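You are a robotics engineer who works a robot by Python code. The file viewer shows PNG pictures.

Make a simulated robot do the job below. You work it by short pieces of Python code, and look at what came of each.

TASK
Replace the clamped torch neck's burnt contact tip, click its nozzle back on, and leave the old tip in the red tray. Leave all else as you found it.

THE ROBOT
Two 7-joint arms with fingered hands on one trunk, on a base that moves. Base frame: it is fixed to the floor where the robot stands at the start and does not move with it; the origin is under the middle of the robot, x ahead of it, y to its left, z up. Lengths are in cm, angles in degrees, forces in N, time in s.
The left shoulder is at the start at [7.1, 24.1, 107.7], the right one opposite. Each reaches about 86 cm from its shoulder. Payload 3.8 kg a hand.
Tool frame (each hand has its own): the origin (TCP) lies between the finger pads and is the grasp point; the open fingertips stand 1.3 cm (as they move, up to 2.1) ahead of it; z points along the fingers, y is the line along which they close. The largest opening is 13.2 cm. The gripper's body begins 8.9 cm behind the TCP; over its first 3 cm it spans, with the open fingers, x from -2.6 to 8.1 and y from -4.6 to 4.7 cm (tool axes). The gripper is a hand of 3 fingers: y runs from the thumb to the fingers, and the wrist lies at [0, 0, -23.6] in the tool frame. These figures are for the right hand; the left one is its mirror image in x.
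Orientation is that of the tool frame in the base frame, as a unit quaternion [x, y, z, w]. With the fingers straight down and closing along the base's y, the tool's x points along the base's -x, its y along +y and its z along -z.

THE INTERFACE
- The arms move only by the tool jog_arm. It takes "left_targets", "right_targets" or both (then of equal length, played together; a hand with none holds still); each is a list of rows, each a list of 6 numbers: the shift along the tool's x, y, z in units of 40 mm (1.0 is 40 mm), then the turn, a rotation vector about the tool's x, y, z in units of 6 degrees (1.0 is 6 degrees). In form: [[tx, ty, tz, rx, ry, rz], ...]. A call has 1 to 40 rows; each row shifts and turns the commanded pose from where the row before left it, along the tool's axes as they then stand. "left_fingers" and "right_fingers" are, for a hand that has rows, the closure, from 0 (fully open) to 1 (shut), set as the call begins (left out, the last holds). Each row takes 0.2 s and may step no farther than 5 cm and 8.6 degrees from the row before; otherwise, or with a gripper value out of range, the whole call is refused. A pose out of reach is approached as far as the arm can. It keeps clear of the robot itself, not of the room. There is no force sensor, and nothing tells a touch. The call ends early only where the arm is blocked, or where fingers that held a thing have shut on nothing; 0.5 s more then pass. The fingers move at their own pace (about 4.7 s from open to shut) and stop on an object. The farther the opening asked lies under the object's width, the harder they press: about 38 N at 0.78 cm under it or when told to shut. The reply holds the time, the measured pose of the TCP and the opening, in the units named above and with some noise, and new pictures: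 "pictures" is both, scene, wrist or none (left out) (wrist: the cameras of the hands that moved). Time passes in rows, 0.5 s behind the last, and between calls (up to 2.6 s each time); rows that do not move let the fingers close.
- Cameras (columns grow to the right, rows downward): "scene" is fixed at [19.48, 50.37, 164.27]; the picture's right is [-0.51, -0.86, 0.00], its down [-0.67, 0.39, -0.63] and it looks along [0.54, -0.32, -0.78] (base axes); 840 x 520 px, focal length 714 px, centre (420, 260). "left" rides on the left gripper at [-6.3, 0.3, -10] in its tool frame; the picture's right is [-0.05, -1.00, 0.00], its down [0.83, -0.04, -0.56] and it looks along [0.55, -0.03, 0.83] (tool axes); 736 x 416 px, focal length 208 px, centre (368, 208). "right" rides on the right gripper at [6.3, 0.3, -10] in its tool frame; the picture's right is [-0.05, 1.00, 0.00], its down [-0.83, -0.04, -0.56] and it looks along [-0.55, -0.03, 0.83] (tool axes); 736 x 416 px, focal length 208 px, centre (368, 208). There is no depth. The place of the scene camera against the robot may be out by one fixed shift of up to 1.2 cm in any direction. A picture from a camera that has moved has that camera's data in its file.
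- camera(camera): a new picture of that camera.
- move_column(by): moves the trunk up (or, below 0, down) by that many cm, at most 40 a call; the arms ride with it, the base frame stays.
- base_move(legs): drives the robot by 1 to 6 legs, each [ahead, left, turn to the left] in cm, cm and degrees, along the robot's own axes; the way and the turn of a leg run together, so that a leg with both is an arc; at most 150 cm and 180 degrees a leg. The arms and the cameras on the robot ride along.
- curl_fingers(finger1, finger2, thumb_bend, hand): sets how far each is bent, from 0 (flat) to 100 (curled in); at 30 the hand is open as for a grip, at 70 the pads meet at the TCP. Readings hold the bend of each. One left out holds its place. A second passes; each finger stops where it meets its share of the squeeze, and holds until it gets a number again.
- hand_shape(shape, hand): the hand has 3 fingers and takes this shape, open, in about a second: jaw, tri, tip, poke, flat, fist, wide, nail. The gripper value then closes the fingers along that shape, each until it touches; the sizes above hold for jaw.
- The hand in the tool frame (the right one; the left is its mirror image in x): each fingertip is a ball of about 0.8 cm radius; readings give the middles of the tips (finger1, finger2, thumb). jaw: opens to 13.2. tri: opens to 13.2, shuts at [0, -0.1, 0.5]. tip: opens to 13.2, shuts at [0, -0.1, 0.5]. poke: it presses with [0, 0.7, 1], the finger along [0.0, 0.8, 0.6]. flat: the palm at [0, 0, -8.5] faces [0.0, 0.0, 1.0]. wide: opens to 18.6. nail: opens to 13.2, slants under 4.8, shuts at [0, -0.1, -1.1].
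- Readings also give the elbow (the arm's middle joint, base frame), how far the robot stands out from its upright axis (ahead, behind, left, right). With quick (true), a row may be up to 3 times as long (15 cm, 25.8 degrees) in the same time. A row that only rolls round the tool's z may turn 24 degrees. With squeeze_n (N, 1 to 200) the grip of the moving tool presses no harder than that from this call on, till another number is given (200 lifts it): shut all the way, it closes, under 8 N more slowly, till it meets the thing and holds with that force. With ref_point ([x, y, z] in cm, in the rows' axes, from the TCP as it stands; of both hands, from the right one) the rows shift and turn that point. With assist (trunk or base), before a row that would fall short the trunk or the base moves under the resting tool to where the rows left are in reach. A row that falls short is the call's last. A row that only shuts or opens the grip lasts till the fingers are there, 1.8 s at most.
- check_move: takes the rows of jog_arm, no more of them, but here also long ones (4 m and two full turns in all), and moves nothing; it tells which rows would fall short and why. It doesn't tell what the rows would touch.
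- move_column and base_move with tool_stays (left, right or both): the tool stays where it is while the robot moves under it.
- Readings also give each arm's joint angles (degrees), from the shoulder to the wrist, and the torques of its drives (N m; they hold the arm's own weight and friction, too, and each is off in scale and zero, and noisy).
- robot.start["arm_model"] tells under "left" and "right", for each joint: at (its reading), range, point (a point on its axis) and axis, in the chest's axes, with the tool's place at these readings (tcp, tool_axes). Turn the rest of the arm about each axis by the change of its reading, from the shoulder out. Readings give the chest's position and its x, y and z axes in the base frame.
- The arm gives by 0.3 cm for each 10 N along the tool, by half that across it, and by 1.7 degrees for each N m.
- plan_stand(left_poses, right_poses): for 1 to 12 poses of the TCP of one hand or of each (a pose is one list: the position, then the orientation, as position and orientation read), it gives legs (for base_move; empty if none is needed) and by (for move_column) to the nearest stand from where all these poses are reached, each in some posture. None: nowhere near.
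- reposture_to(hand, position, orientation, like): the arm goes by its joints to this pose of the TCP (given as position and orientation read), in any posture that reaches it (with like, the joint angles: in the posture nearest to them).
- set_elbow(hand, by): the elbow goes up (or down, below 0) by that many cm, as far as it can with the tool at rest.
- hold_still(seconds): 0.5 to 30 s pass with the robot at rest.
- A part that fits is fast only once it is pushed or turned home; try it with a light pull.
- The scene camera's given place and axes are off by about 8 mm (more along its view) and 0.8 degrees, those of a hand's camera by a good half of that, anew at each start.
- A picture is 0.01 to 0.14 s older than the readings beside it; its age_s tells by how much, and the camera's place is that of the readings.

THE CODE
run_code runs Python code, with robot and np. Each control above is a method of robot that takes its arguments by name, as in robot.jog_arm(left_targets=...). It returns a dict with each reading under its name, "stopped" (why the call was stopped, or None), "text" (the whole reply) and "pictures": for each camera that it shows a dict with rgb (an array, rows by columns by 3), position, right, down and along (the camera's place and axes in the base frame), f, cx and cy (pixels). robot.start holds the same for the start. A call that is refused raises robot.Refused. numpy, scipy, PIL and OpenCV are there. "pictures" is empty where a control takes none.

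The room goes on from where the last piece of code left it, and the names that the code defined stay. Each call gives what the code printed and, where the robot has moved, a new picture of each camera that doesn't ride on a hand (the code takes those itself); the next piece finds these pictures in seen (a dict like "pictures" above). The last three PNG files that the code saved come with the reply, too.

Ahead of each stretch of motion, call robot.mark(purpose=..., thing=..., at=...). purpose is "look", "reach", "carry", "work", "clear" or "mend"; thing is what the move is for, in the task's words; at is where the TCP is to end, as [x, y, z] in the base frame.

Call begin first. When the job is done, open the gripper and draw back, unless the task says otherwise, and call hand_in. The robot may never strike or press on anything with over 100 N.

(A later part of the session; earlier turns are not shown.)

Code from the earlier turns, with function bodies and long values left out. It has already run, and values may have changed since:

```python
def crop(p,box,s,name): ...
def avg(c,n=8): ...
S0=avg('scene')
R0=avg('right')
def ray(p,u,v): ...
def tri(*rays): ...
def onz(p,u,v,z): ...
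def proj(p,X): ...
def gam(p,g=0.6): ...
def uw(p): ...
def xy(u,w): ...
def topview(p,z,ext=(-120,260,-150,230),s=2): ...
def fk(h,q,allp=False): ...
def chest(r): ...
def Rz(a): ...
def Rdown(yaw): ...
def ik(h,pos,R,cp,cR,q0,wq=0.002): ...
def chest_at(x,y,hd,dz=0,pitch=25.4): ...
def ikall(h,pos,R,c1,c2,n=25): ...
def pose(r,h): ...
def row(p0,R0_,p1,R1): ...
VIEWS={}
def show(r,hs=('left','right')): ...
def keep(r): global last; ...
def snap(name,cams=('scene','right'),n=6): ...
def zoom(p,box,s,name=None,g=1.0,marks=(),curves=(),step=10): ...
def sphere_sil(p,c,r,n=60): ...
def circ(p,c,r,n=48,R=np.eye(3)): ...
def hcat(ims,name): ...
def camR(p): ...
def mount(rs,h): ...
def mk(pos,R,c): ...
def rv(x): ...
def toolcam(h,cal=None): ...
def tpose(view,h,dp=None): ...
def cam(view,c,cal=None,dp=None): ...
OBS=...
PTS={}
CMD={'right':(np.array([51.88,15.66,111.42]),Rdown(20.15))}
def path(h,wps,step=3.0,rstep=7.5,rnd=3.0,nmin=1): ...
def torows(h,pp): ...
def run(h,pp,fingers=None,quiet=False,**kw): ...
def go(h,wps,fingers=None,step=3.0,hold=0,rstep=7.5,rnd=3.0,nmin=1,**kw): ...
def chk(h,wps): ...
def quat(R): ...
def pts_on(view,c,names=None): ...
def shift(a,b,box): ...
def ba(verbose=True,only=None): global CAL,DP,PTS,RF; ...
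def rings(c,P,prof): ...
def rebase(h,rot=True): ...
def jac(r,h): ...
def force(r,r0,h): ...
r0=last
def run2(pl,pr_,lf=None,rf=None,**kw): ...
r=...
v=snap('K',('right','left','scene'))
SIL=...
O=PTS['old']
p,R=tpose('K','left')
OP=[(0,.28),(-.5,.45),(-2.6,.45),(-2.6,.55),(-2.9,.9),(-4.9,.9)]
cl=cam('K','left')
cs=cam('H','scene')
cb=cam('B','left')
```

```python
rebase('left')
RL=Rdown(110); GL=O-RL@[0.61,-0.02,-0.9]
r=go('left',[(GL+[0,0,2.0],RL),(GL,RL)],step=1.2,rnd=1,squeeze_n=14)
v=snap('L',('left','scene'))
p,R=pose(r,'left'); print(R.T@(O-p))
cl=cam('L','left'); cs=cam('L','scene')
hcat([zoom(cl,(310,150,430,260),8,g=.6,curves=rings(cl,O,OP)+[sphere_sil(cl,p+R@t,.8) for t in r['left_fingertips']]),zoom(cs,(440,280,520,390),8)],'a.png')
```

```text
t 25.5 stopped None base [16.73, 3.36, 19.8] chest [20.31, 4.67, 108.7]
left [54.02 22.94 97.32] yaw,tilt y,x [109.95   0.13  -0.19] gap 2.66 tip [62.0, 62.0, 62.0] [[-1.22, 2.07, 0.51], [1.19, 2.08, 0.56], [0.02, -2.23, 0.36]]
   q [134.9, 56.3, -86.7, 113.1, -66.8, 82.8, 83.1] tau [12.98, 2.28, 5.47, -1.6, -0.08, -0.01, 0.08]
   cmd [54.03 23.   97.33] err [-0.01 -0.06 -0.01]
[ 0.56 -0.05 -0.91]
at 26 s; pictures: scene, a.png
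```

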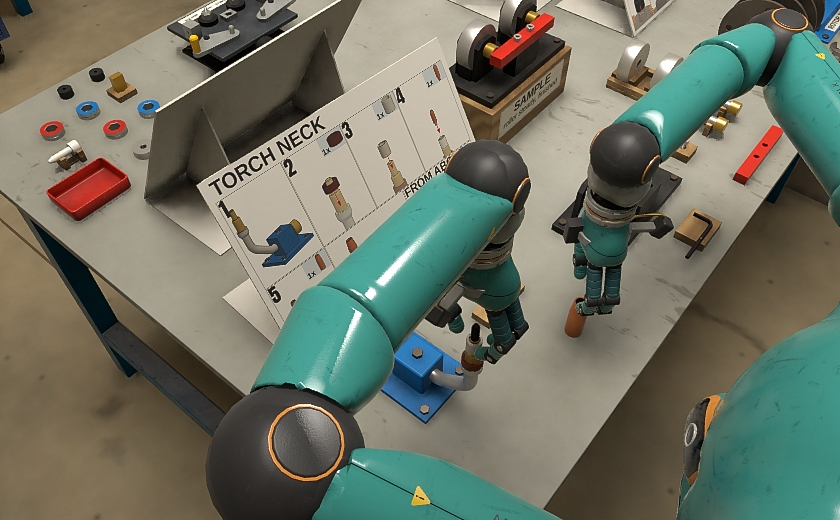

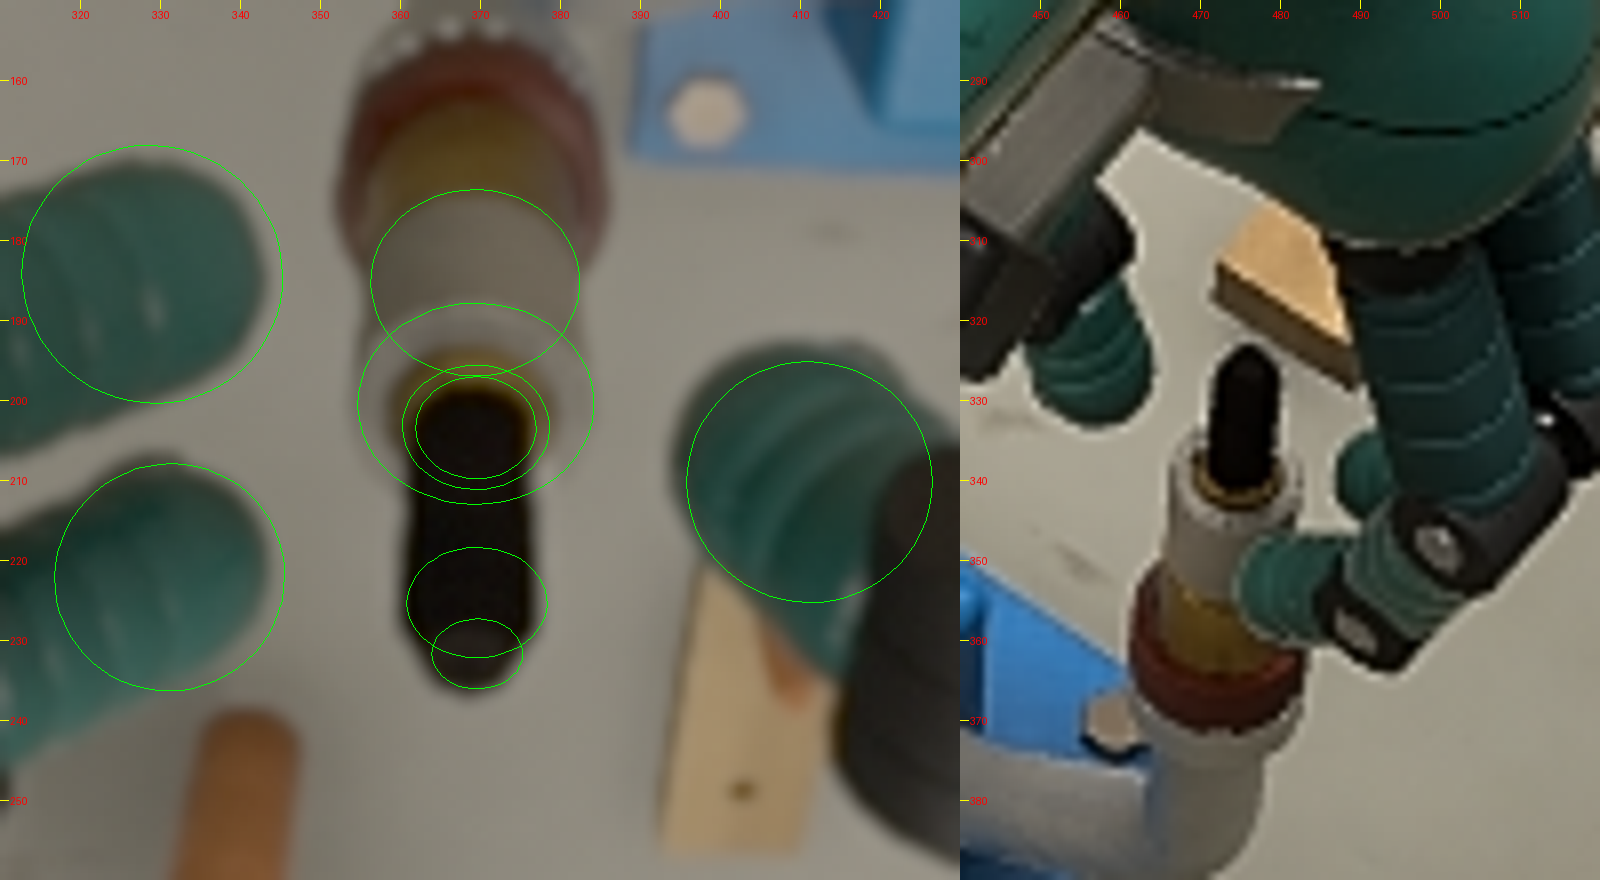

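```python
SIL=SIL[:-3]
r0=last
r=keep(robot.curl_fingers(hand='left',finger2=71,thumb_bend=71)); show(r,['left']); print(force(r,r0,'left'))
v=snap('M',('left','scene'))
p,R=pose(r,'left'); print(R.T@(O-p))
cl=cam('M','left'); cs=cam('M','scene')
hcat([zoom(cl,(310,150,430,260),8,g=.6),zoom(cs,(440,280,520,390),8)],'a.png')
```

```text
t 26.8 stopped None base [16.73, 3.37, 19.8] chest [20.35, 4.69, 108.7]
left [54.16 23.15 97.33] yaw,tilt y,x [109.95  -0.12  -0.23] gap 1.66 fingers [62.0, 68.0, 70.0] [[-1.22, 2.07, 0.51], [1.21, 1.12, 0.58], [0.07, -0.78, 0.45]]
   q [134.9, 56.3, -86.7, 113.0, -66.9, 82.8, 83.0] tau [12.84, 1.86, 5.67, -0.81, 0.85, -0.05, 0.01]
[-3.36 -1.8   0.52]
[ 0.71  0.15 -0.9 ]
at 27 s; pictures: scene, a.png
```

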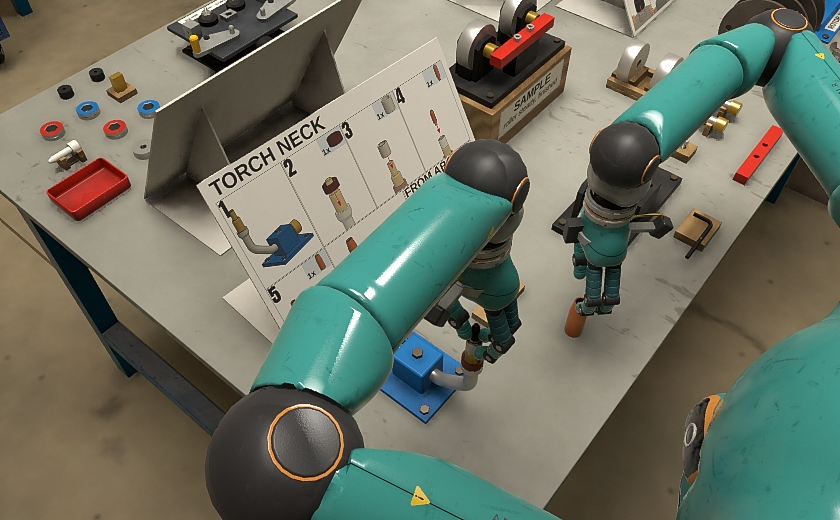

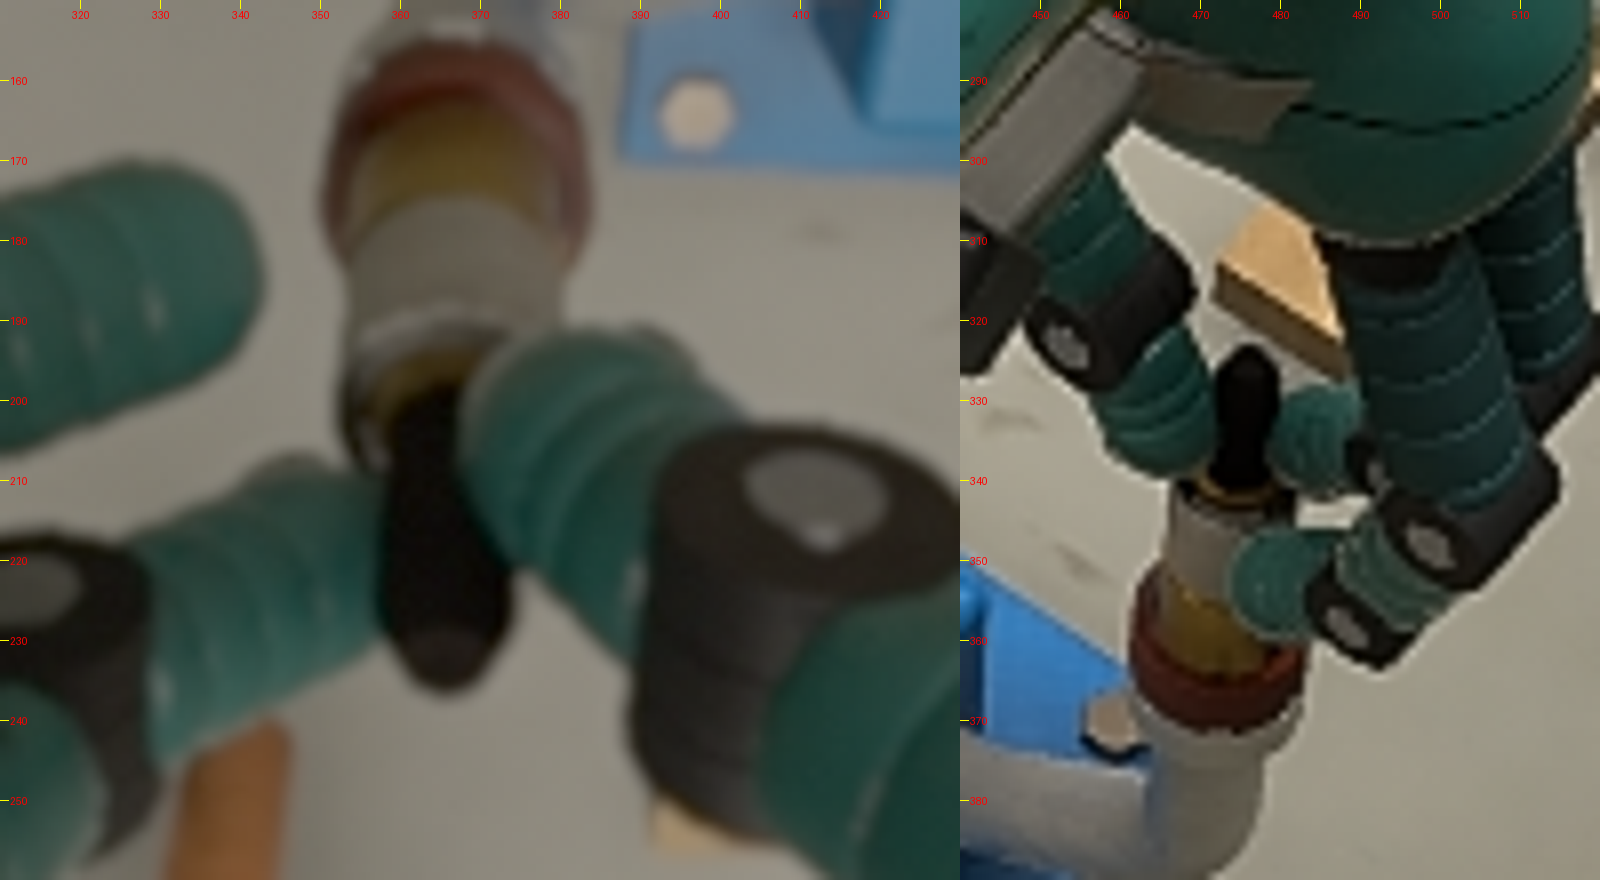

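```python
robot.mark(purpose='work',thing='burnt contact tip',at=[54.2,23.0,100.5])
r=go('left',[(CMD['left'][0]+[0.14,0.05,0.5],None)],step=0.25); print(force(r,r0,'left'))
v=snap('N',('left','scene'))
p,R=pose(r,'left'); print(R.T@(O-p))
cl=cam('N','left'); cs=cam('N','scene')
hcat([zoom(cl,(310,150,430,260),8,g=.6),zoom(cs,(440,280,520,390),8,g=.7)],'a.png')
```

```text
t 27.8 stopped None base [16.72, 3.36, 19.8] chest [20.33, 4.7, 108.69]
left [54.13 23.12 97.56] yaw,tilt y,x [109.95   0.38  -0.15] gap 1.55 fingers [62.0, 68.0, 69.0] [[-1.22, 2.07, 0.51], [1.21, 1.12, 0.58], [-0.05, -0.71, 0.15]]
   q [135.1, 56.3, -86.5, 112.6, -66.5, 83.3, 82.6] tau [16.08, 2.5, 8.25, -2.68, 0.1, -0.46, 0.0]
   cmd [54.17 23.05 97.83] err [-0.04  0.07 -0.27]
[ 0.25 -2.06  8.03]
[ 0.69  0.12 -0.67]
at 28 s; pictures: scene, a.png
```

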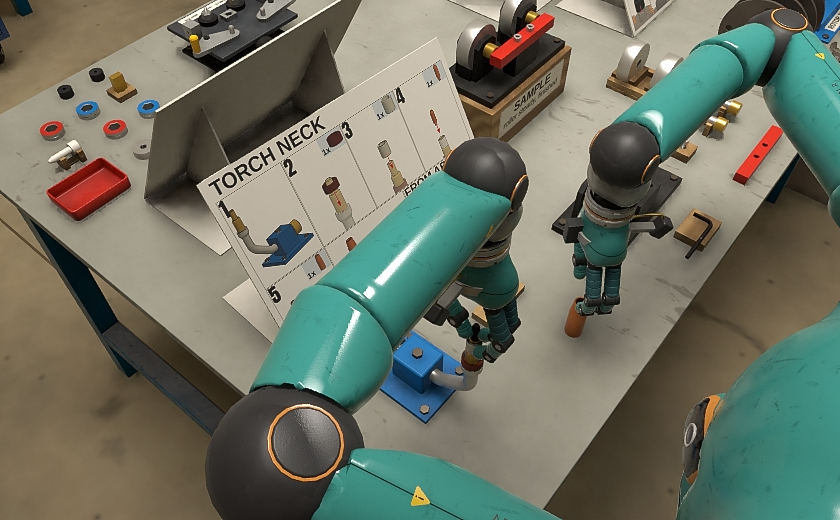

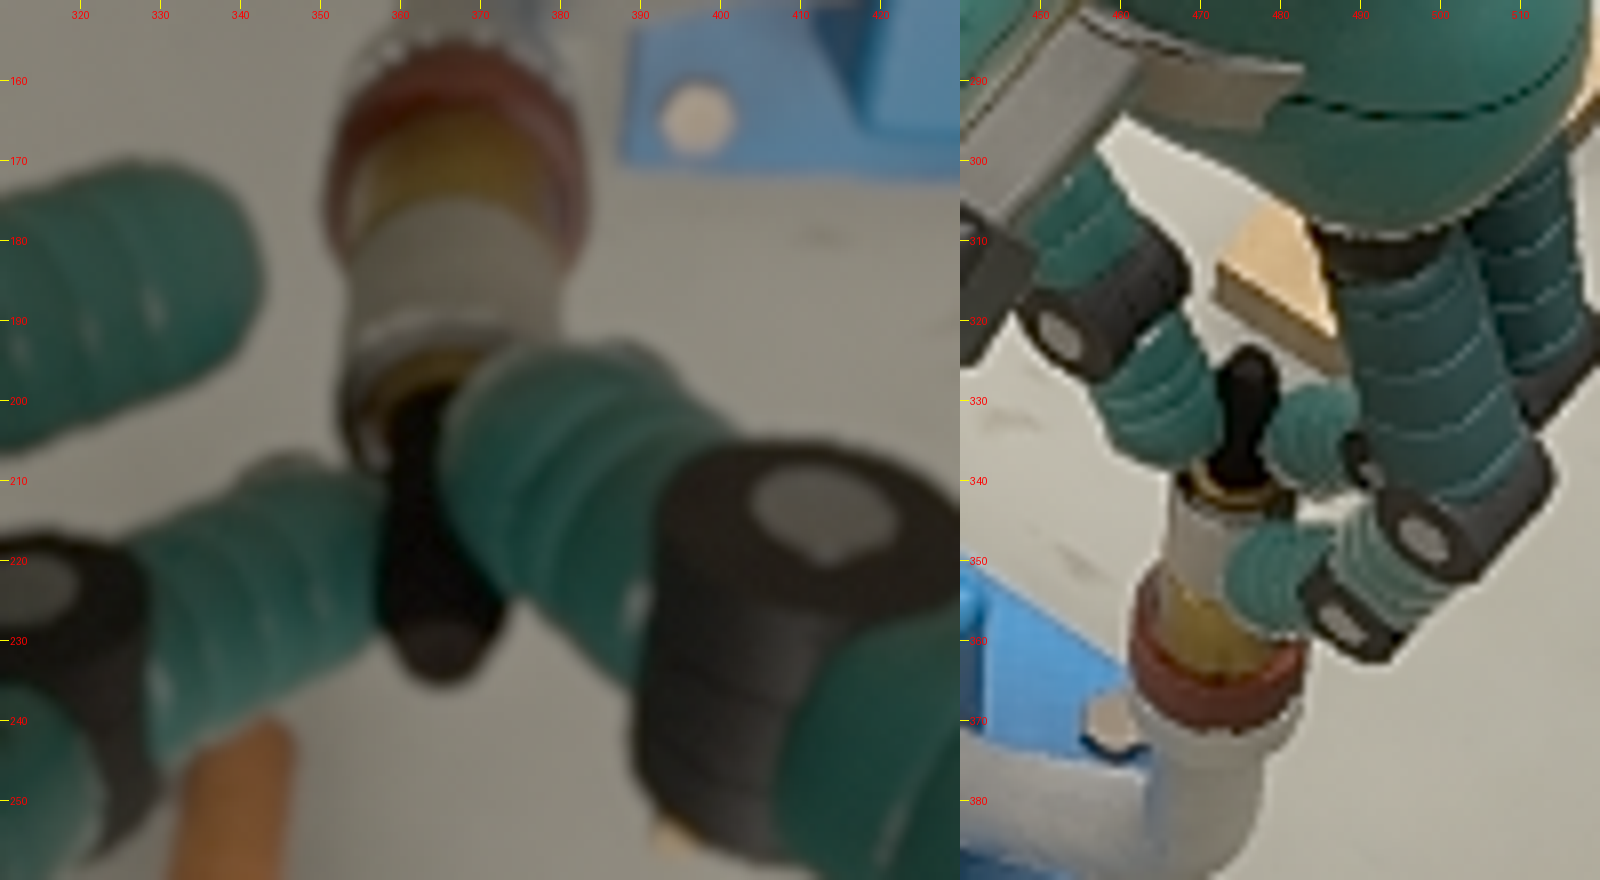

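```python
ims=[zoom(VIEWS['A']['right'],(250,262,290,312),12),zoom(R0,(385,312,425,382),12),zoom(S0,(420,100,460,160),12)]
hcat(ims,'a.png')
zoom(VIEWS['N']['left'],(0,0,736,416),2,'b.png',g=.6,step=50)
zoom(VIEWS['G']['right'],(0,100,368,416),4,'c.png',step=50)
print(shift(VIEWS['L']['scene'],VIEWS['N']['scene'],(472,321,481,328)))
```

```text
(array([ 0.11, -0.02], dtype=float32), 0.992018926180108)
at 28 s; pictures: a.png, b.png, c.png
```

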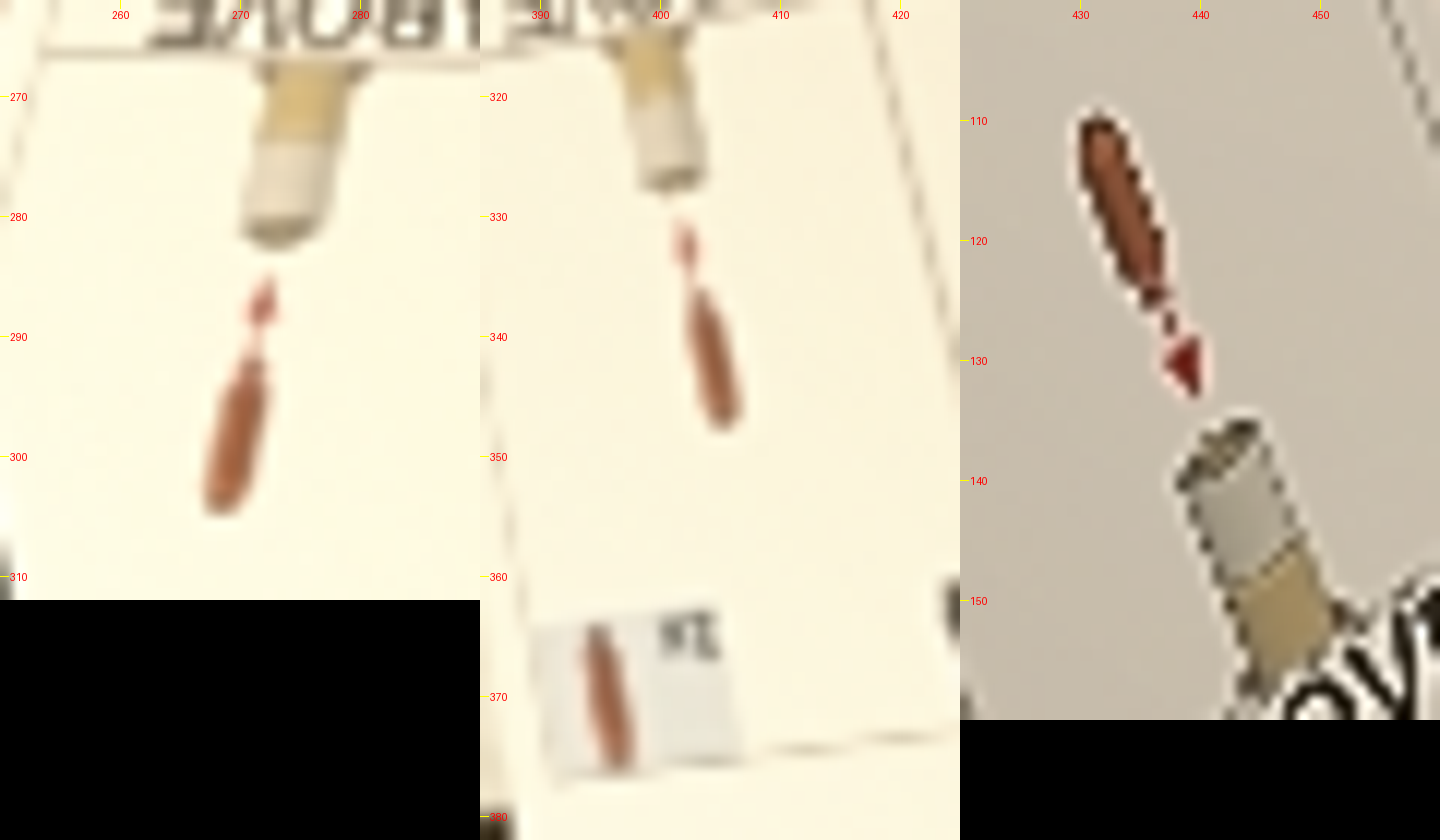

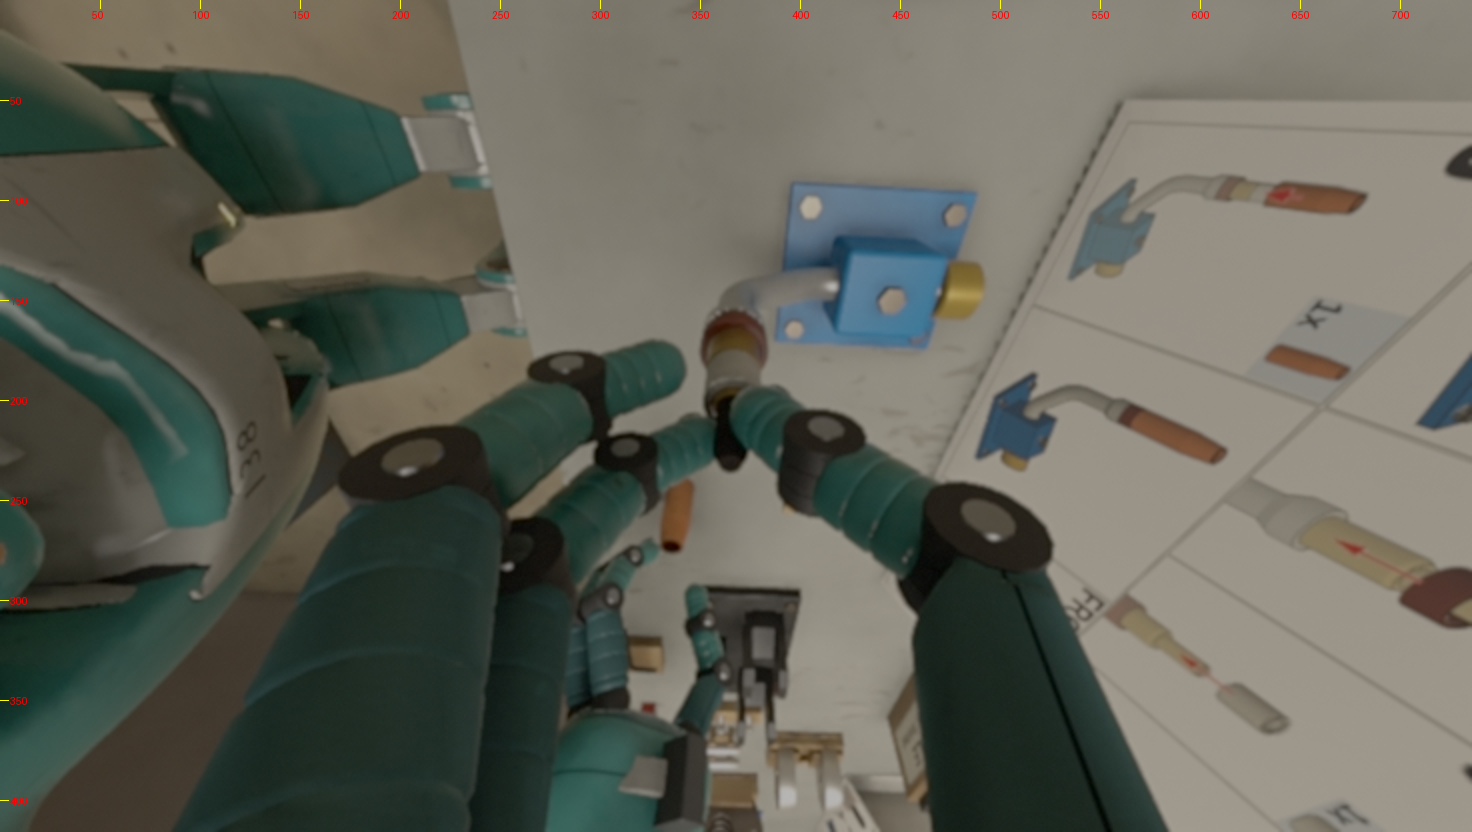

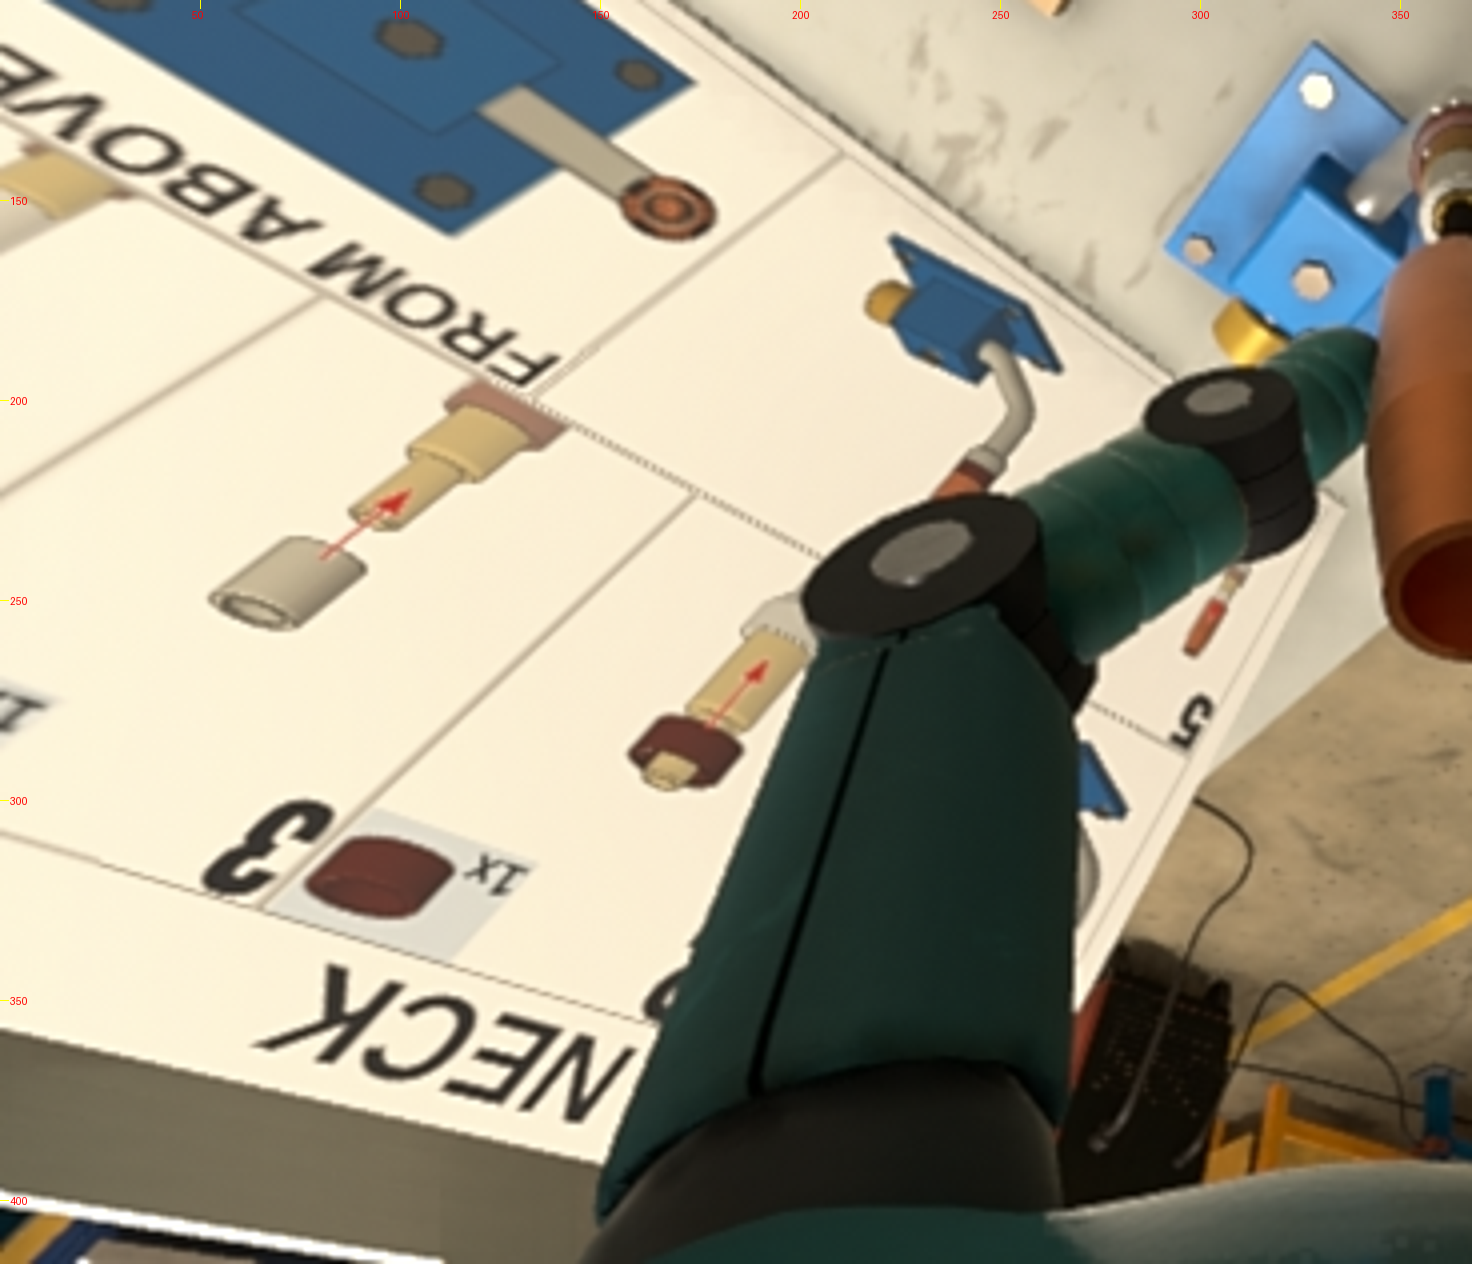

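```python
hcat([zoom(VIEWS['A']['right'],(0,230,90,370),7),zoom(S0,(600,0,690,45),8)],'a.png')
zoom(VIEWS['K']['right'],(0,0,736,416),2,'b.png',step=50)
def twist(h,axis,ang,dz=0,rstep=15):
    p0,R0_=CMD[h]; ax=np.r_[axis[:2],p0[2]]; n=2
    while True:
        wv=np.minimum(1,np.minimum(np.arange(1,n+1),np.arange(n,0,-1))/2.0)
        if abs(ang)*wv.max()/wv.sum()<=rstep: break
        n+=1
    return [(ax+Rz(ang*s)@(p0-ax)+[0,0,dz*s],Rz(ang*s)@R0_) for s in np.cumsum(wv)/wv.sum()]
pp=twist('left',O,80,-0.15,8)
print(robot.check_move(left_targets=torows('left',pp))['text'])
try: print(robot.check_move(left_targets=[[0,0,0,0,0,-20/6]]*4,ref_point=[0.62,0.12,0])['text'])
except Exception as e: print(e)
```

```text
every row is in reach
left fingertips at the last pose, as now bent (base frame): [[52.7, 20.1, 97.2], [54.9, 21.5, 97.0], [53.4, 23.1, 97.4]]
every row is in reach
left fingertips at the last pose, as now bent (base frame): [[52.7, 20.1, 97.4], [54.9, 21.6, 97.2], [53.4, 23.1, 97.6]]
at 28 s; pictures: scene, a.png, b.png
```

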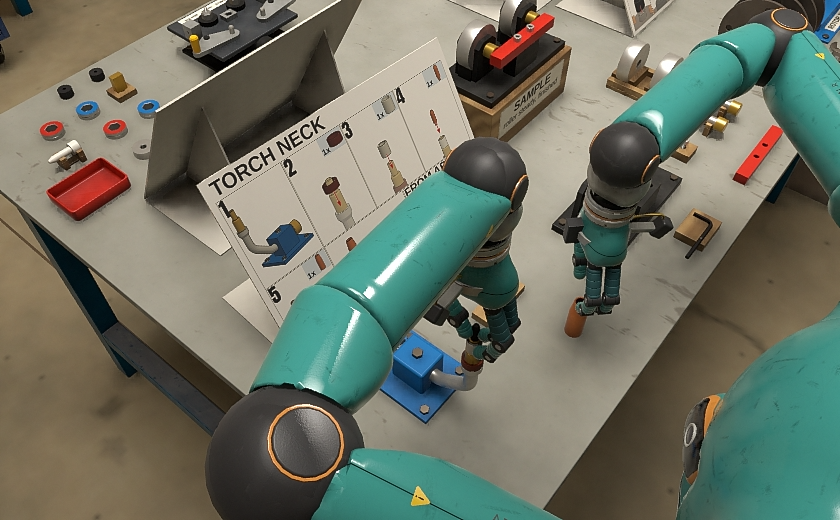

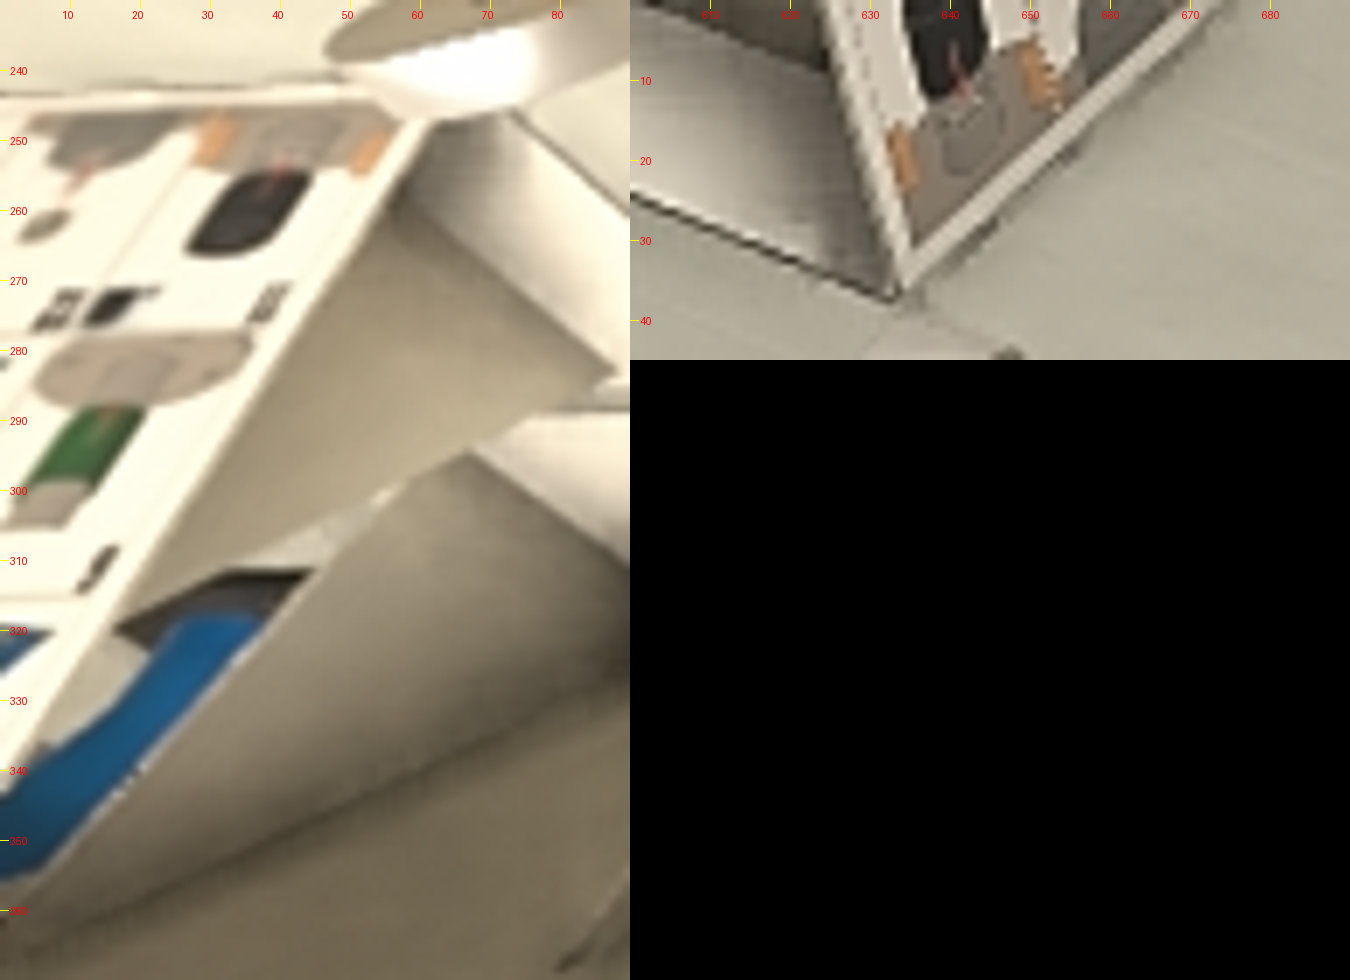

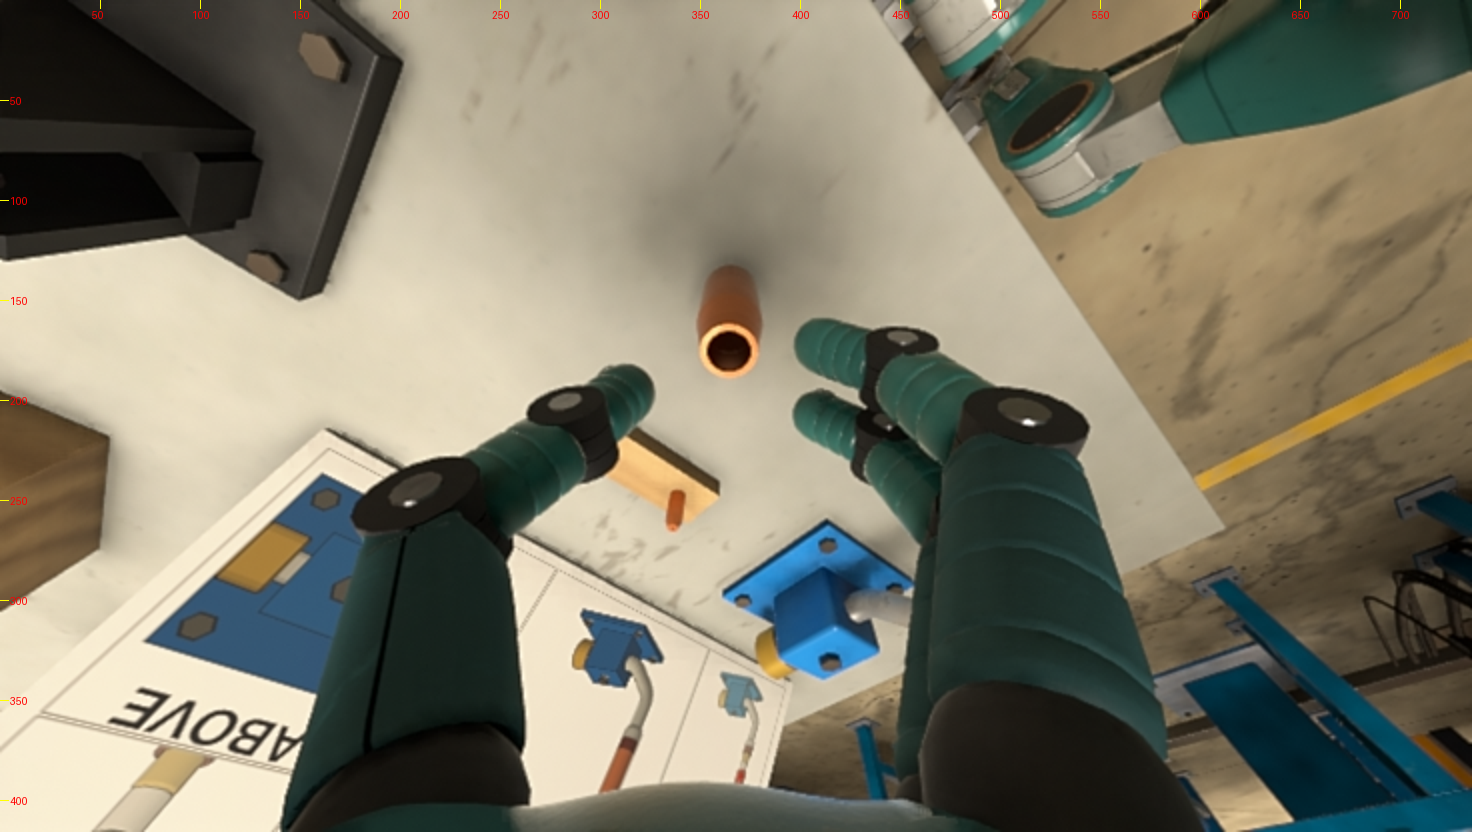

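```python
r=run('left',pp); print(force(r,r0,'left'))
v=snap('O',('left','scene'))
p,R=pose(r,'left'); print(R.T@(O-p))
cl=cam('O','left'); cs=cam('O','scene')
hcat([zoom(cl,(310,150,430,260),8,g=.6),zoom(cs,(440,280,520,390),8,g=.7)],'a.png')
hcat([zoom(VIEWS[k]['left'],(345,150,390,245),10,g=.45) for k in 'MNO'],'b.png')
```

```text
t 30.4 stopped None base [16.73, 3.37, 19.8] chest [20.31, 4.7, 108.7]
left [53.59 22.54 97.62] yaw,tilt y,x [-169.9     0.21   -0.25] gap 1.54 fingers [62.0, 67.0, 69.0] [[-1.22, 2.07, 0.51], [1.2, 1.15, 0.6], [-0.05, -0.71, 0.15]]
   q [144.0, 55.8, -97.0, 113.6, -61.6, 76.1, 160.9] tau [13.36, 2.12, 5.85, -2.15, 0.11, -0.53, 0.11]
   cmd [53.63 22.45 97.68] err [-0.04  0.09 -0.06]
[ 0.51 -2.15  0.46]
[ 0.63  0.22 -0.61]
at 30 s; pictures: scene, a.png, b.png
```

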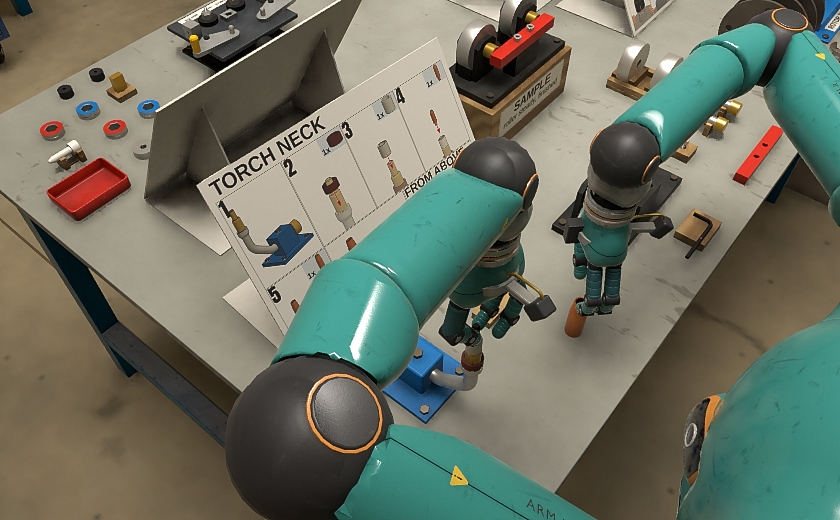

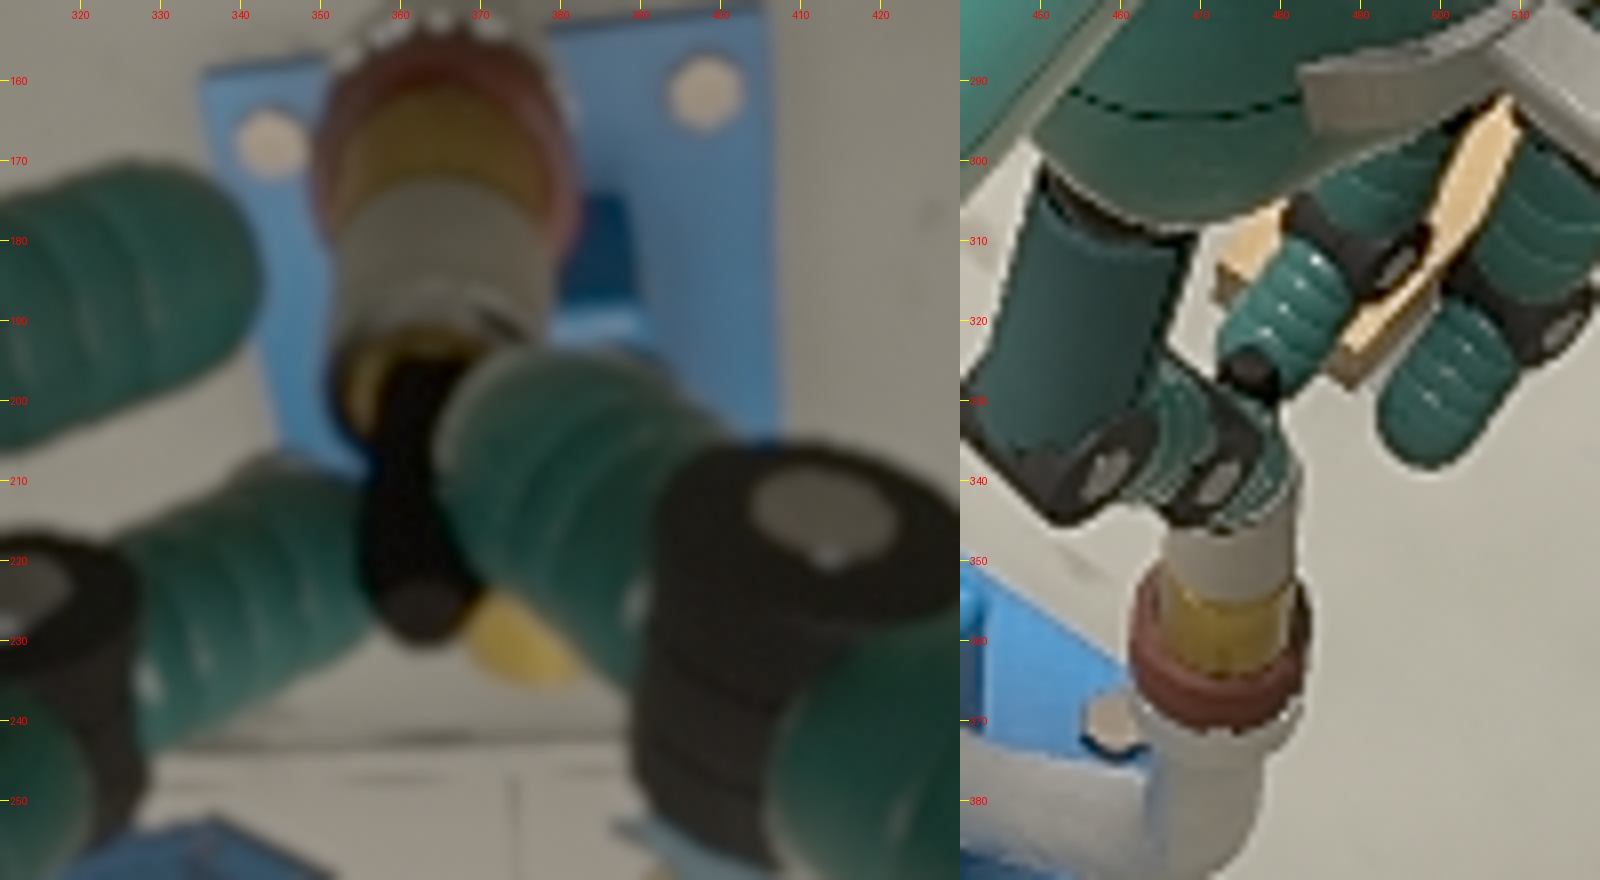

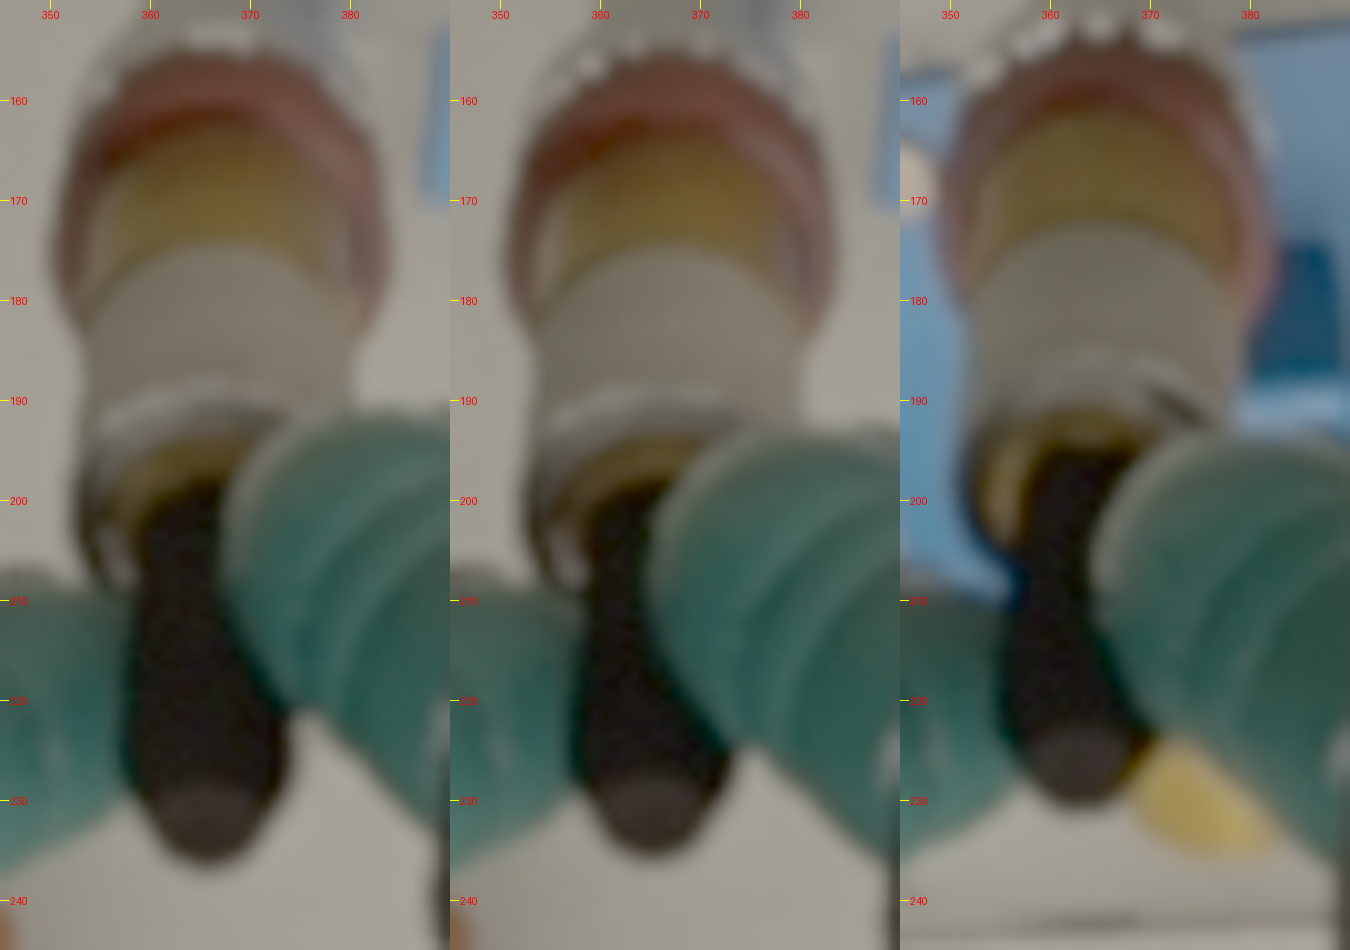

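```python
rO=last
r=go('left',[],fingers=1.0,hold=3,squeeze_n=35); print(force(r,r0,'left'))
def lookL(name):
    v=snap(name,('left','scene'))
    p,R=pose(last,'left'); print('axis in tool',R.T@(O-p))
    hcat([zoom(v['left'],(310,150,430,260),8,g=.5),zoom(v['scene'],(440,280,520,390),8,g=.7)],'a.png')
lookL('P')
```

```text
t 32.5 stopped None base [16.73, 3.36, 19.8] chest [20.32, 4.67, 108.7]
left [53.59 22.57 97.63] yaw,tilt y,x [-170.24    0.09   -0.24] gap 0.15 tip [75.0, 68.0, 70.0] [[-1.15, -0.21, 0.06], [1.26, 1.1, 0.57], [-0.05, -0.71, 0.15]]
   q [143.9, 55.8, -97.0, 113.7, -61.7, 76.1, 160.7] tau [13.39, 2.5, 5.47, -2.66, -0.05, 0.19, 0.08]
   cmd [53.63 22.45 97.68] err [-0.04  0.12 -0.05]
[-0.25  0.77  1.77]
axis in tool [ 0.63  0.25 -0.6 ]
at 32 s; pictures: scene, a.png
```

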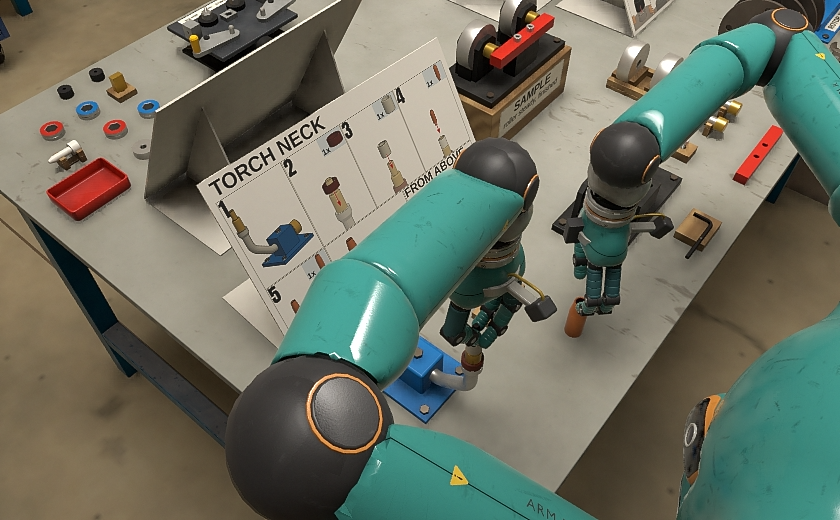

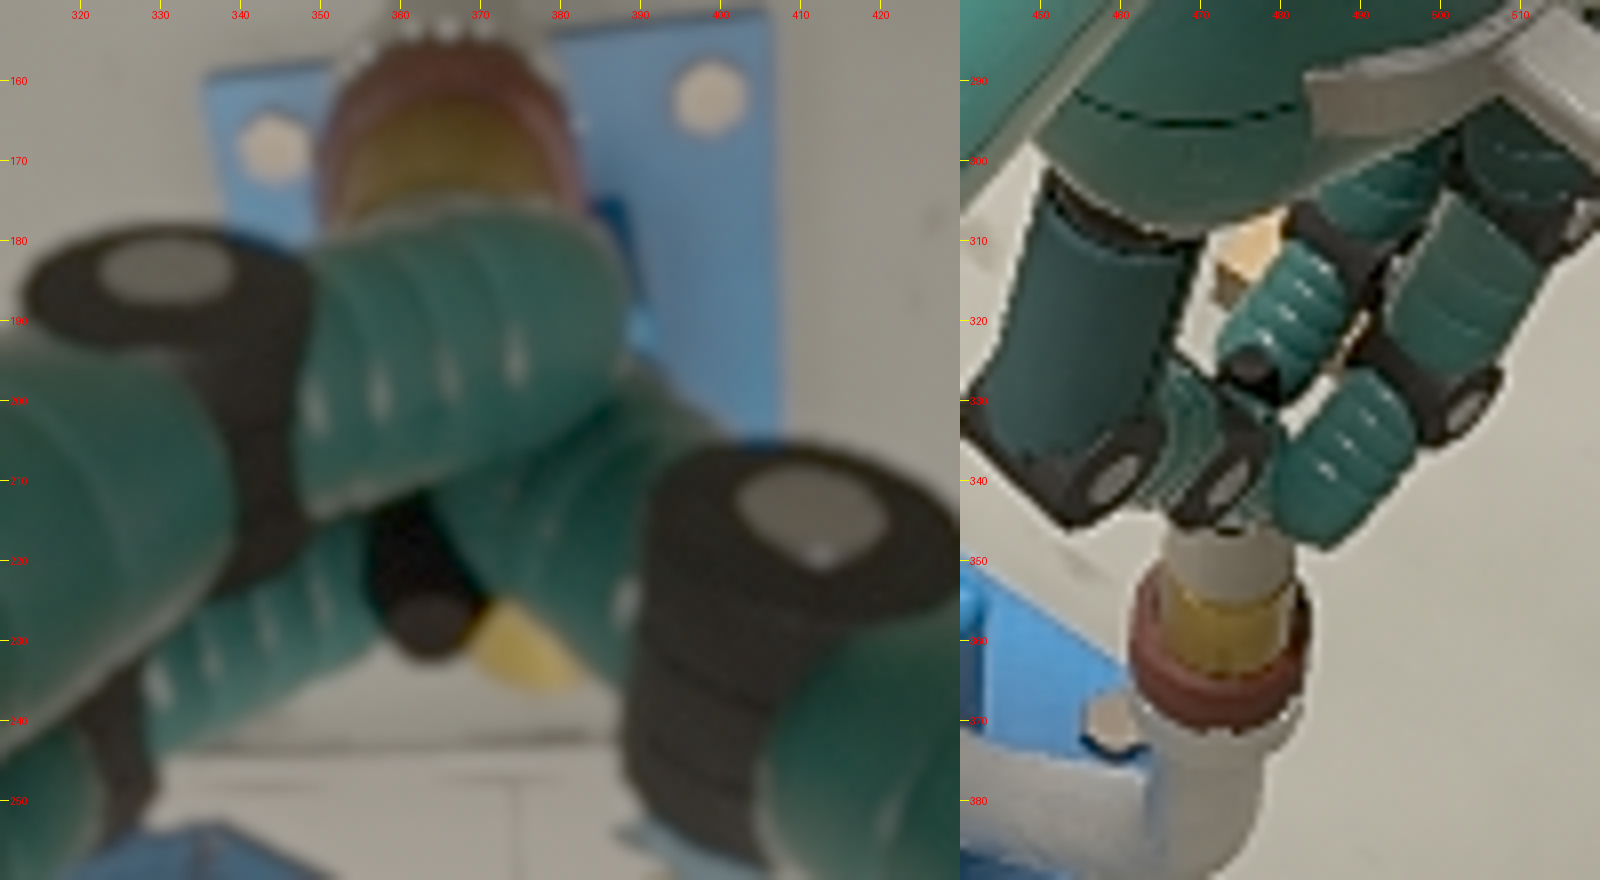

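```python
rP=last
r=go('left',[(CMD['left'][0]+[0,0,0.75],None)],step=0.3); print(force(r,r0,'left'))
lookL('Q')
```

```text
t 33.8 stopped None base [16.73, 3.36, 19.8] chest [20.36, 4.69, 108.69]
left [53.53 22.41 97.74] yaw,tilt y,x [-170.24    0.45   -0.15] gap 0.01 tip [75.0, 68.0, 72.0] [[-1.22, -0.46, 0.07], [1.26, 1.1, 0.57], [0.08, -0.54, 0.3]]
   q [144.1, 55.8, -96.8, 113.4, -61.2, 76.6, 160.5] tau [17.21, 4.78, 8.99, -4.46, -0.54, -0.13, 0.09]
   cmd [53.63 22.45 98.43] err [-0.1  -0.04 -0.69]
[ 2.19  0.63 12.77]
axis in tool [ 0.72  0.1  -0.5 ]
at 34 s; pictures: scene, a.png
```

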